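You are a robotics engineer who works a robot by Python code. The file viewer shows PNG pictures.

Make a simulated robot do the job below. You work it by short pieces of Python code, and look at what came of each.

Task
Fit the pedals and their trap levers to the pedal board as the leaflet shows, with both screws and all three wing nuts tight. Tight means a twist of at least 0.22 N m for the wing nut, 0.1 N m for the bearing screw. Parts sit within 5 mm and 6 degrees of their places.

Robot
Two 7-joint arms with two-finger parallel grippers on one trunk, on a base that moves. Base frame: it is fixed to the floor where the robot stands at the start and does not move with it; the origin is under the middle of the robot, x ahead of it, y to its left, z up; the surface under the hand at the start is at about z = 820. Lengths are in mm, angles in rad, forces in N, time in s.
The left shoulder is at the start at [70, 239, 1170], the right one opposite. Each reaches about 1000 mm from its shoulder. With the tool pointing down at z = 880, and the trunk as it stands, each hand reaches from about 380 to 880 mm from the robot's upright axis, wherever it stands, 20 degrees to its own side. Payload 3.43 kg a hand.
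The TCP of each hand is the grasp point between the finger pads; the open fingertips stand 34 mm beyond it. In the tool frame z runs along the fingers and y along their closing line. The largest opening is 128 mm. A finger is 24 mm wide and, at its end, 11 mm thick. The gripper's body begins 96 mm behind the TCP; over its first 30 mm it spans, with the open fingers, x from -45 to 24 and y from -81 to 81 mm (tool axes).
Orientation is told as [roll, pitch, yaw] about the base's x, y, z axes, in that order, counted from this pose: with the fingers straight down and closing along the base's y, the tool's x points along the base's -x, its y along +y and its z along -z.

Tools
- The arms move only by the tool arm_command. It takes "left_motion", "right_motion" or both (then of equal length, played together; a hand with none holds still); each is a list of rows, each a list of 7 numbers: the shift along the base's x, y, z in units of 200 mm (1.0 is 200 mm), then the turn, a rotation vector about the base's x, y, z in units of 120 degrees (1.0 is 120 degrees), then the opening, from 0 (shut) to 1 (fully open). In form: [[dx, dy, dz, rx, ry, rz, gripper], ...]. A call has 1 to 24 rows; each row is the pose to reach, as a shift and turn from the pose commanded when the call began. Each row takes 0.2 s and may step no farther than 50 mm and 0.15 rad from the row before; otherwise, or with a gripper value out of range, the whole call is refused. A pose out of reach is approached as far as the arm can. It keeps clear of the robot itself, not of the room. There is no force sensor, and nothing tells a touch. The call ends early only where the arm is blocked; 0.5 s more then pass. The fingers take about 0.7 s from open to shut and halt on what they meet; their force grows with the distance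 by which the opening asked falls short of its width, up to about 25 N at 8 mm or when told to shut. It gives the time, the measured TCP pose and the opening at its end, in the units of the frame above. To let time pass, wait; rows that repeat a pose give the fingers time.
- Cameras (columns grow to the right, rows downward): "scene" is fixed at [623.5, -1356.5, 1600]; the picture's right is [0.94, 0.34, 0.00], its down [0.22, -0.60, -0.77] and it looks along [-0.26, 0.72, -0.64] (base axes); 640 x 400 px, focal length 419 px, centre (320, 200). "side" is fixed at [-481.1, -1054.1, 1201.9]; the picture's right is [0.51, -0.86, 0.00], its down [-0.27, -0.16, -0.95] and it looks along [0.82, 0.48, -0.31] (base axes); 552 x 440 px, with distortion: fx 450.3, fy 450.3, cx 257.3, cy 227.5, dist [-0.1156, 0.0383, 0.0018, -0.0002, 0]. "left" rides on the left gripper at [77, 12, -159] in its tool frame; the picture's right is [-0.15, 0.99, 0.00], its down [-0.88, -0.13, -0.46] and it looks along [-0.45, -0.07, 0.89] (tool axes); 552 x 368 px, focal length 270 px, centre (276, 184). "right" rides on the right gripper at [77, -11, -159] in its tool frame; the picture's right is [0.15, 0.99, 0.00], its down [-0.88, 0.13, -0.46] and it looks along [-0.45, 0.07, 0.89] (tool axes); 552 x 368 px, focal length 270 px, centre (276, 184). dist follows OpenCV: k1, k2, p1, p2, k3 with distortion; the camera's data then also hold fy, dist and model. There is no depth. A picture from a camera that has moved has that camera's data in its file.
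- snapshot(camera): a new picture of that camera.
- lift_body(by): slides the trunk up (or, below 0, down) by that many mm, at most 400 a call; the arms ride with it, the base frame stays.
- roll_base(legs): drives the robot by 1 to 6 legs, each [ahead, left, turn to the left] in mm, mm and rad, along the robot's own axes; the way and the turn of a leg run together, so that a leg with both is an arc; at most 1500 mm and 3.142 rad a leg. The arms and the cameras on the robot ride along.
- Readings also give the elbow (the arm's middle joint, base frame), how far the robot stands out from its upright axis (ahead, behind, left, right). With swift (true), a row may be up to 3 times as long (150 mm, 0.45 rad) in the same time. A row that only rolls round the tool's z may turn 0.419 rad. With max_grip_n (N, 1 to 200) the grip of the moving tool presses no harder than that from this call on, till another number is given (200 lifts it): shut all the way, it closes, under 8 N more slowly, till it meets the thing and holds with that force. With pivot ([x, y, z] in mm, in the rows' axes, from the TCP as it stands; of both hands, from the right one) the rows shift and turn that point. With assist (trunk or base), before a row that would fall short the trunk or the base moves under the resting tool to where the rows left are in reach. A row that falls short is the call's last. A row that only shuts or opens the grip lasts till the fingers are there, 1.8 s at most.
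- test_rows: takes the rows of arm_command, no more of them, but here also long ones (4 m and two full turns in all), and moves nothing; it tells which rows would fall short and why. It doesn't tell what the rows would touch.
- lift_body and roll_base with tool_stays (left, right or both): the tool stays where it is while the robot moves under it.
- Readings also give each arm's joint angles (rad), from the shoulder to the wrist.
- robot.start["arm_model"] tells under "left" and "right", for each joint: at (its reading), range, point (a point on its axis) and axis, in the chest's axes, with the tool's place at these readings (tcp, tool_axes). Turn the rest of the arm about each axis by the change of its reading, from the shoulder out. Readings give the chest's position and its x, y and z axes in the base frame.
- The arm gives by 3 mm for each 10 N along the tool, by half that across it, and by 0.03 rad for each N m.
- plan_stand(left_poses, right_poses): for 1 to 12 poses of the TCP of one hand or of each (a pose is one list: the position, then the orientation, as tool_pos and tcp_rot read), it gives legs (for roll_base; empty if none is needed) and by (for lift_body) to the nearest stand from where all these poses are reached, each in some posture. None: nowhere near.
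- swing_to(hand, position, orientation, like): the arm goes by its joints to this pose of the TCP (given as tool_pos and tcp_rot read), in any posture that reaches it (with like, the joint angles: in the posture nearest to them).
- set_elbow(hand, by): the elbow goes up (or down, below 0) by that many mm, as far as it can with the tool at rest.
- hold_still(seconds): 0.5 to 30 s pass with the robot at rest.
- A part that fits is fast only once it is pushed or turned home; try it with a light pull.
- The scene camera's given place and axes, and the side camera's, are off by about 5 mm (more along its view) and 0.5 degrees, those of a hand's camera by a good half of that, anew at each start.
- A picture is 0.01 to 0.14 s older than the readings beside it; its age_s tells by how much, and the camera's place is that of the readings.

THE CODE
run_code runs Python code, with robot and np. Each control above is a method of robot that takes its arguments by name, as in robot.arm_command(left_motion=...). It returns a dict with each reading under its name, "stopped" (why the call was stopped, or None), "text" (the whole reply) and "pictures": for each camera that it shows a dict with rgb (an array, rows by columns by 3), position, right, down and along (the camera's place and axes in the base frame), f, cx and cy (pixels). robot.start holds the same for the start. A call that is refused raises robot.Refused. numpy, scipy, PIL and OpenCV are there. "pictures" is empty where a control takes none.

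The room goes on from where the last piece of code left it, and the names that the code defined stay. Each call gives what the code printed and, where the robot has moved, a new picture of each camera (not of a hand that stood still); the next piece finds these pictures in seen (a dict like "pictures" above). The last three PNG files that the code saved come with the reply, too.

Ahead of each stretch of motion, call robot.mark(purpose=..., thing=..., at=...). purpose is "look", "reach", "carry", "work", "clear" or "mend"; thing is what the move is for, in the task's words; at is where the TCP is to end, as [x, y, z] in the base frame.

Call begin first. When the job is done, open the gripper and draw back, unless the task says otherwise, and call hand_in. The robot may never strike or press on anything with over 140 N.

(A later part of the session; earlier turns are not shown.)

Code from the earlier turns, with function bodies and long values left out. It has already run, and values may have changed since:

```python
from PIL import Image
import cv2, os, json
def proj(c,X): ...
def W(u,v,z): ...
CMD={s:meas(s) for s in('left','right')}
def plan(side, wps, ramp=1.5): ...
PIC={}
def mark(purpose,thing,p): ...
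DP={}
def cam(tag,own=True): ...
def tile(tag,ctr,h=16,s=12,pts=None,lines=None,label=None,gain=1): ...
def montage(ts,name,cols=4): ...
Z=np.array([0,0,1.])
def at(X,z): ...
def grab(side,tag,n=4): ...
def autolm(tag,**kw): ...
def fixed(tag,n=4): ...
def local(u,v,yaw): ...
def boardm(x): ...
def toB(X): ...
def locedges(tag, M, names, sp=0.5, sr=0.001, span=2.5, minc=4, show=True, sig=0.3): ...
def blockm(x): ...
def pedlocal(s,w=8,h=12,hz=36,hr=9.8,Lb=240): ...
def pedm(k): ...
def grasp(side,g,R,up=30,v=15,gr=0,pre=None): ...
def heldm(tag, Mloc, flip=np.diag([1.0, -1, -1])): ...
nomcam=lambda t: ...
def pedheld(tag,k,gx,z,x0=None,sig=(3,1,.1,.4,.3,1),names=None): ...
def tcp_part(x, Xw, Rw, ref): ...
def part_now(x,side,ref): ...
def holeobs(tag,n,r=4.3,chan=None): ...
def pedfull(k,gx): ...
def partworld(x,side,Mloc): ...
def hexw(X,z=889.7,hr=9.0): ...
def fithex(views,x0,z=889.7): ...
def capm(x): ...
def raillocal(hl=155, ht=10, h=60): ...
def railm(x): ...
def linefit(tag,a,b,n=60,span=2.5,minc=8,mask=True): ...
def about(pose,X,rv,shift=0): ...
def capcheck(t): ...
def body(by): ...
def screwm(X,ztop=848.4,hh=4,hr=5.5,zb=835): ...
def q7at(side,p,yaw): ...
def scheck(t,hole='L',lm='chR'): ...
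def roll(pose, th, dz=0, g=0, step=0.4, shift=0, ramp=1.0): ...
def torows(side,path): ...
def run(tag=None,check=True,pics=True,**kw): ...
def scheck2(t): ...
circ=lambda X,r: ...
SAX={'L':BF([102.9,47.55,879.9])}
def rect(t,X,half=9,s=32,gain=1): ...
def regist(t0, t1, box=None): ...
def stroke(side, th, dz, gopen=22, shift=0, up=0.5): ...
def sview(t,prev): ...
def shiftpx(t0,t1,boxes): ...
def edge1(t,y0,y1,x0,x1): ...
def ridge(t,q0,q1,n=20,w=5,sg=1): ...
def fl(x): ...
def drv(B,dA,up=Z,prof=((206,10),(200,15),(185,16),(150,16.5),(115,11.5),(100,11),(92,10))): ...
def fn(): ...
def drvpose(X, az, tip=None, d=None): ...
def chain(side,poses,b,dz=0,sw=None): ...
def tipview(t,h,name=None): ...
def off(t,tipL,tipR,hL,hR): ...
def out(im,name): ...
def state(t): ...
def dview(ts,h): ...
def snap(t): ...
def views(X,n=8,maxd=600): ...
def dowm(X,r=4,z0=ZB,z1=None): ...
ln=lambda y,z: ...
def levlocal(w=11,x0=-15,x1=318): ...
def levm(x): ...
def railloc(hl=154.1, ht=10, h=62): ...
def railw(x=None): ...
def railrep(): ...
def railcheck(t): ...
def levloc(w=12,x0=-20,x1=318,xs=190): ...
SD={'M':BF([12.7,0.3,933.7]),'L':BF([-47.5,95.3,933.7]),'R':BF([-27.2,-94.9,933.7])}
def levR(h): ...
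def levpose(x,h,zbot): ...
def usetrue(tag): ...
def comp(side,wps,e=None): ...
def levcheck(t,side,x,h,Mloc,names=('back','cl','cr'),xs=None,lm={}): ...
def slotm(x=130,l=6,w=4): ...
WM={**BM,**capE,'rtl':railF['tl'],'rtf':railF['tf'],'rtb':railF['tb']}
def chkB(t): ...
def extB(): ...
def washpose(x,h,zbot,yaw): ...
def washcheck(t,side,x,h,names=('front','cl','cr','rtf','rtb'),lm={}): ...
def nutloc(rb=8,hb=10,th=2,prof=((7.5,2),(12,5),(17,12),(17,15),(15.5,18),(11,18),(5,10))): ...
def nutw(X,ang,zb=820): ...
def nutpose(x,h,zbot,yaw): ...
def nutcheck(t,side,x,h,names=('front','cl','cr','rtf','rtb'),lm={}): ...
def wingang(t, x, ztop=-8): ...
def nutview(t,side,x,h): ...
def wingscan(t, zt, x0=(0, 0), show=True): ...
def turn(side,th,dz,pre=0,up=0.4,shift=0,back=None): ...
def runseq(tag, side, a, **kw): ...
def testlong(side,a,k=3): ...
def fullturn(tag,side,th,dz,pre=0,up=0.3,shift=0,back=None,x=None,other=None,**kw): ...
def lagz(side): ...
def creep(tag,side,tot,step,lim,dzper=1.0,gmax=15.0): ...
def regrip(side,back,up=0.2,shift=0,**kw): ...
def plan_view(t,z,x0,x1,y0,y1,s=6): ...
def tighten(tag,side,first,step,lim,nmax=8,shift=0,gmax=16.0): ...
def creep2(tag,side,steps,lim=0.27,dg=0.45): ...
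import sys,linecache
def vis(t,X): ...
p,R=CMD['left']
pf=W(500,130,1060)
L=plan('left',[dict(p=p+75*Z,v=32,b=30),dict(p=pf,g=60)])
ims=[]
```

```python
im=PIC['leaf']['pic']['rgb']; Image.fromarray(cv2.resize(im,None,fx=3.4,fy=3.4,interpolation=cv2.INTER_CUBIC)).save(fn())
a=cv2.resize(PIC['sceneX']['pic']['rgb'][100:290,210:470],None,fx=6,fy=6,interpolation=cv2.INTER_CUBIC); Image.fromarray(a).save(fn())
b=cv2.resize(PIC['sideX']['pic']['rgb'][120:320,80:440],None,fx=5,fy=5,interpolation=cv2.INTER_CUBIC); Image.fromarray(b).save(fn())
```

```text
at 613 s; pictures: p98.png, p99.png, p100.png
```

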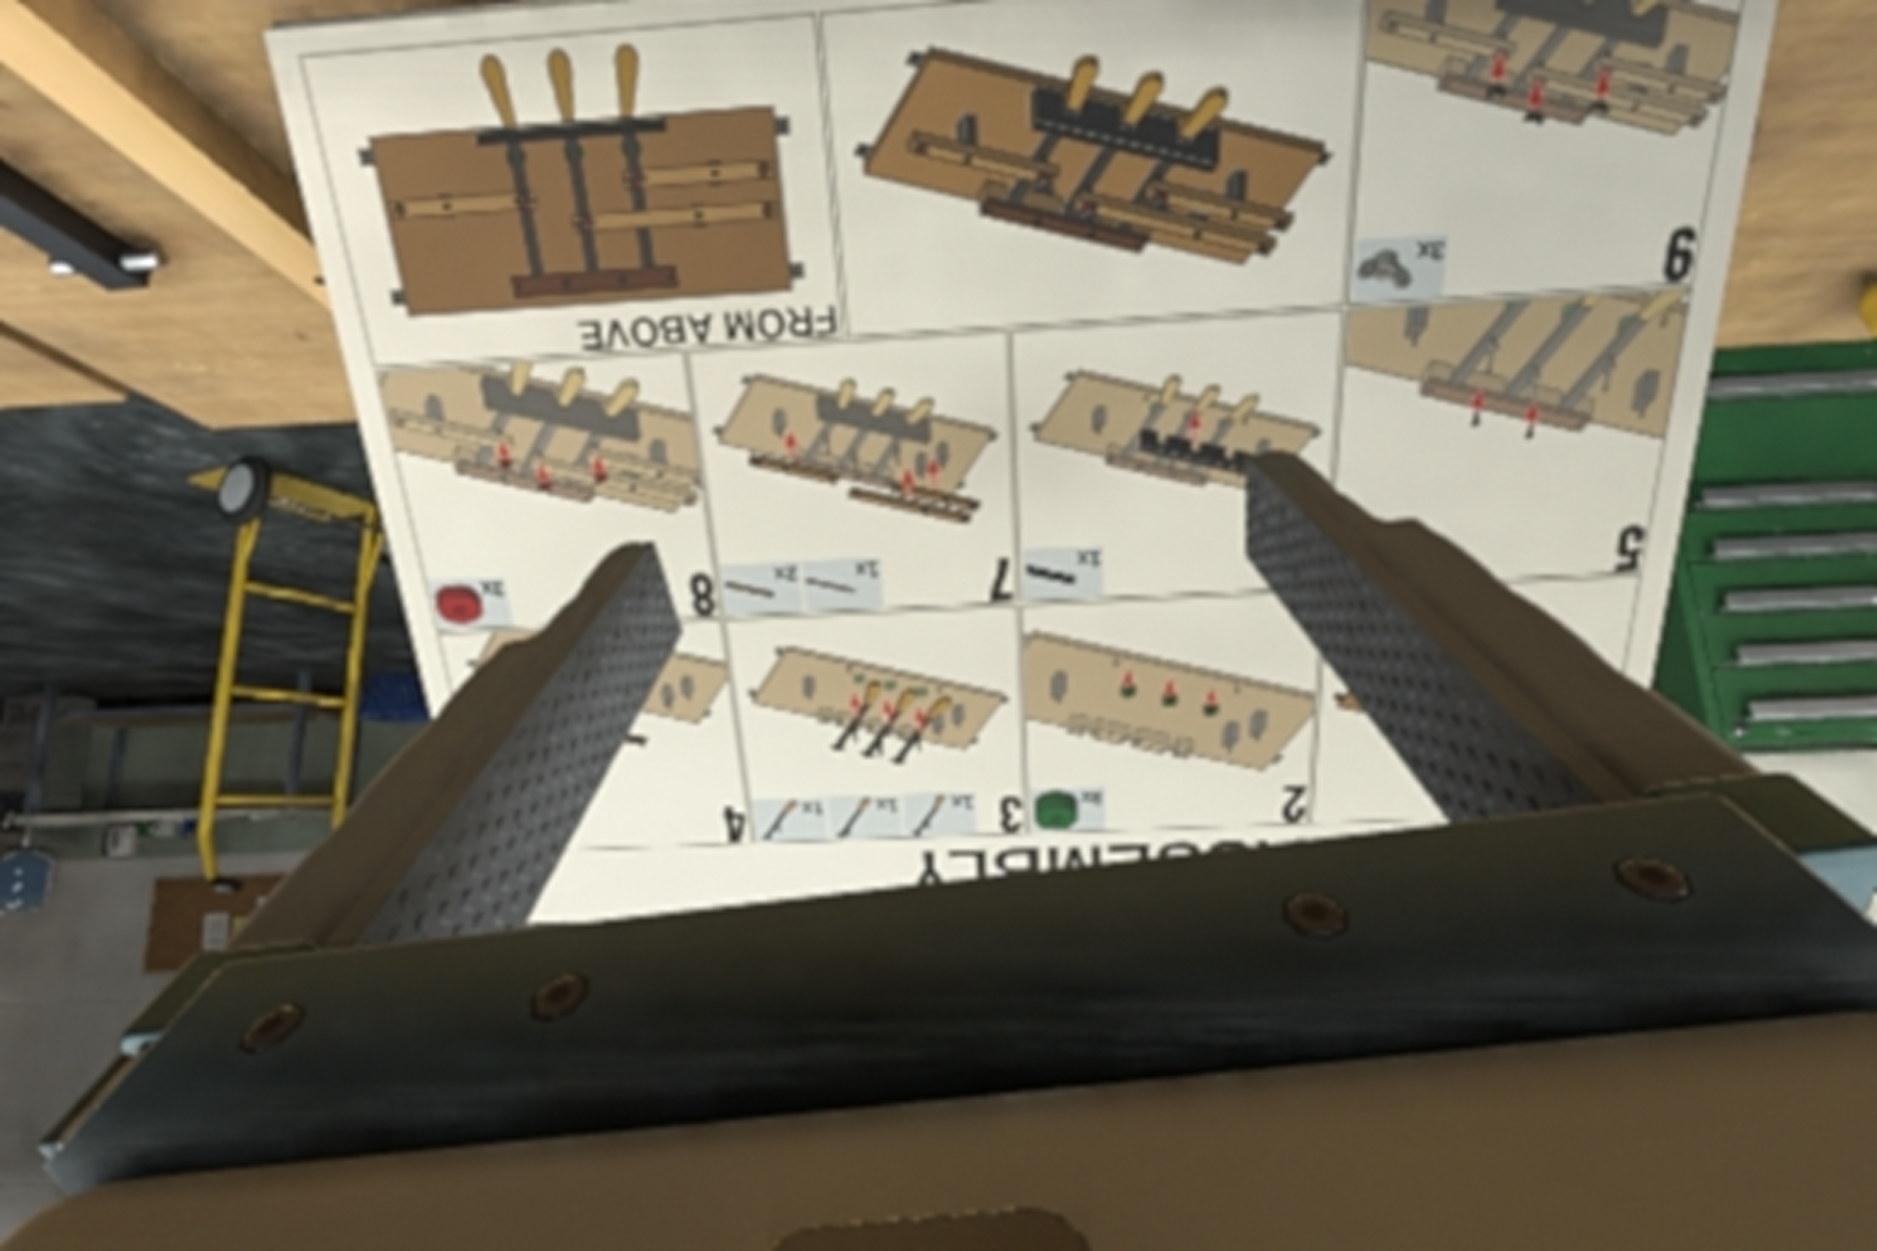

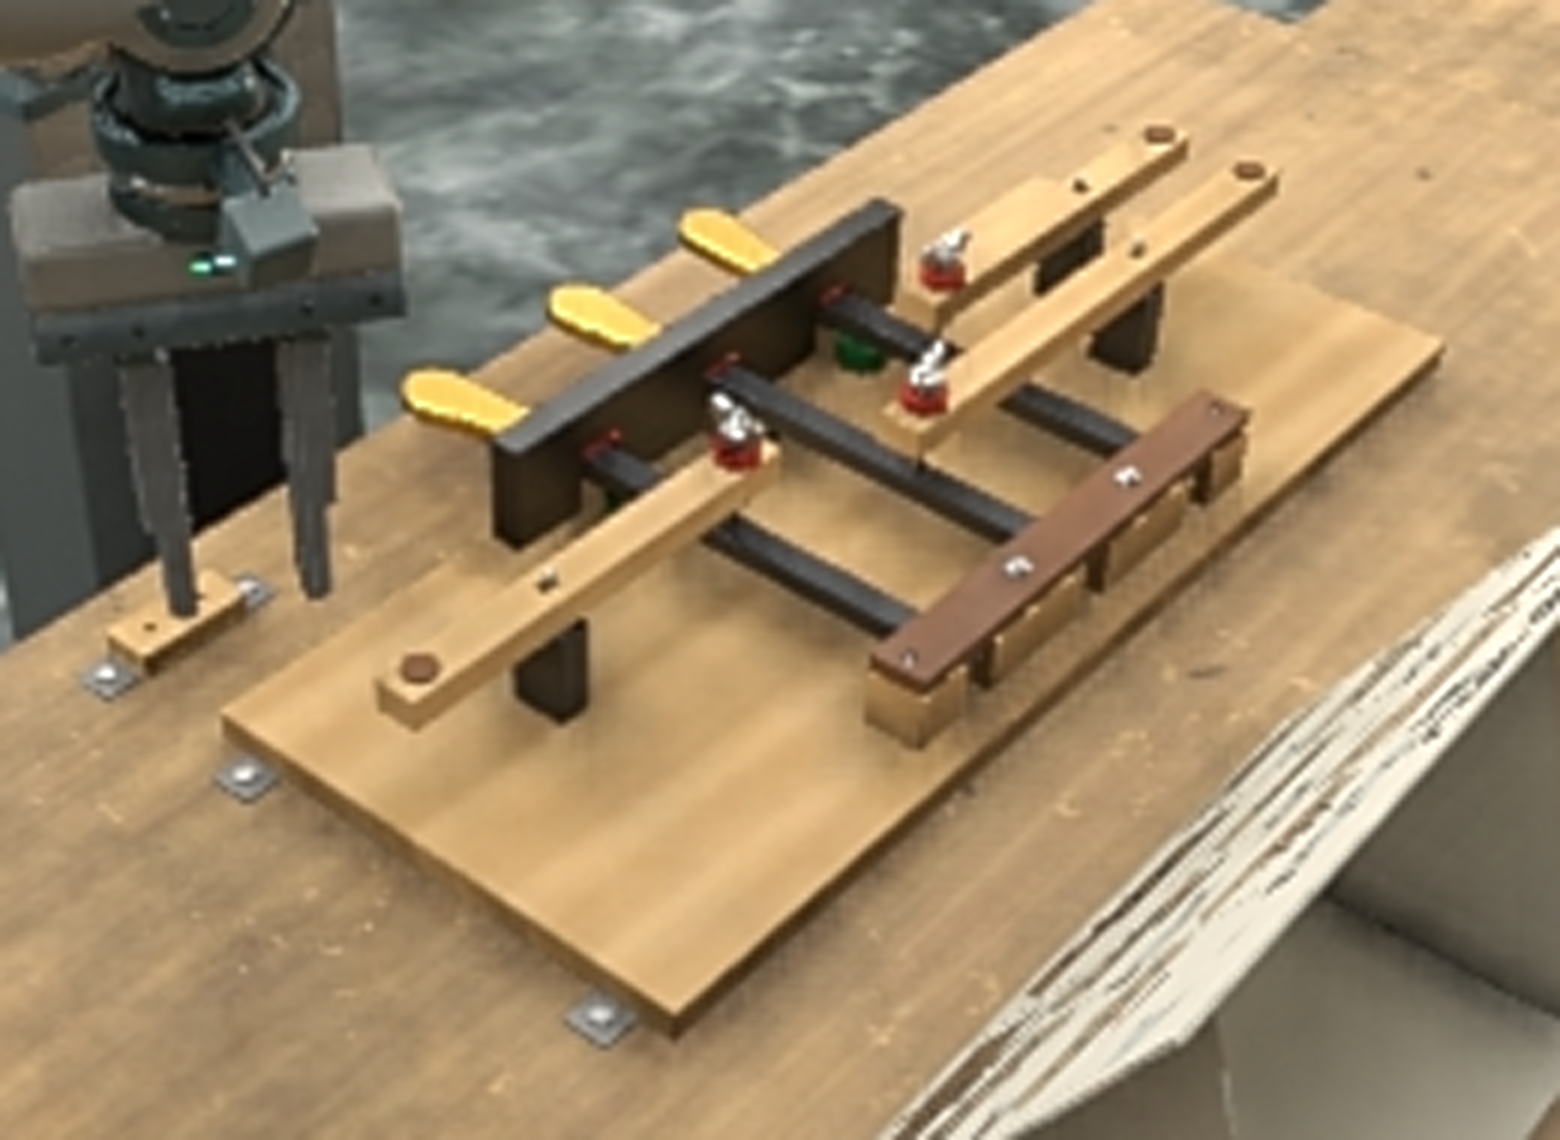

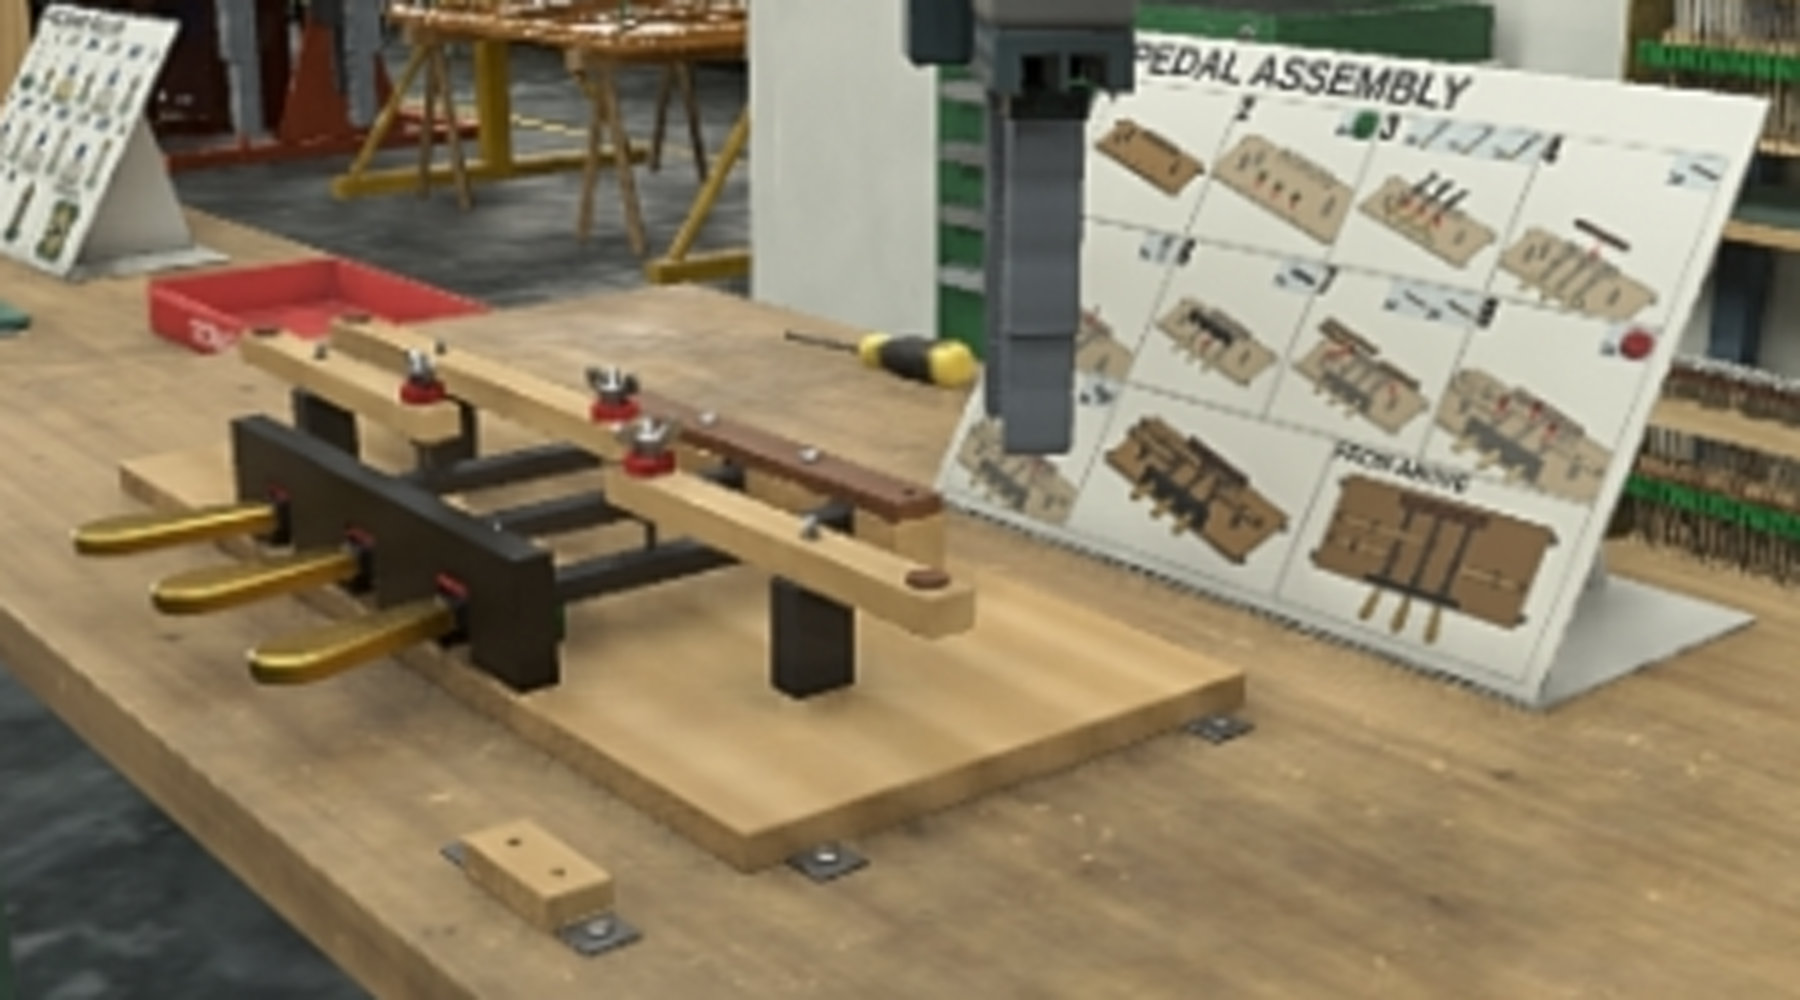

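Request:
hand_in()

```text
Handed in.
```

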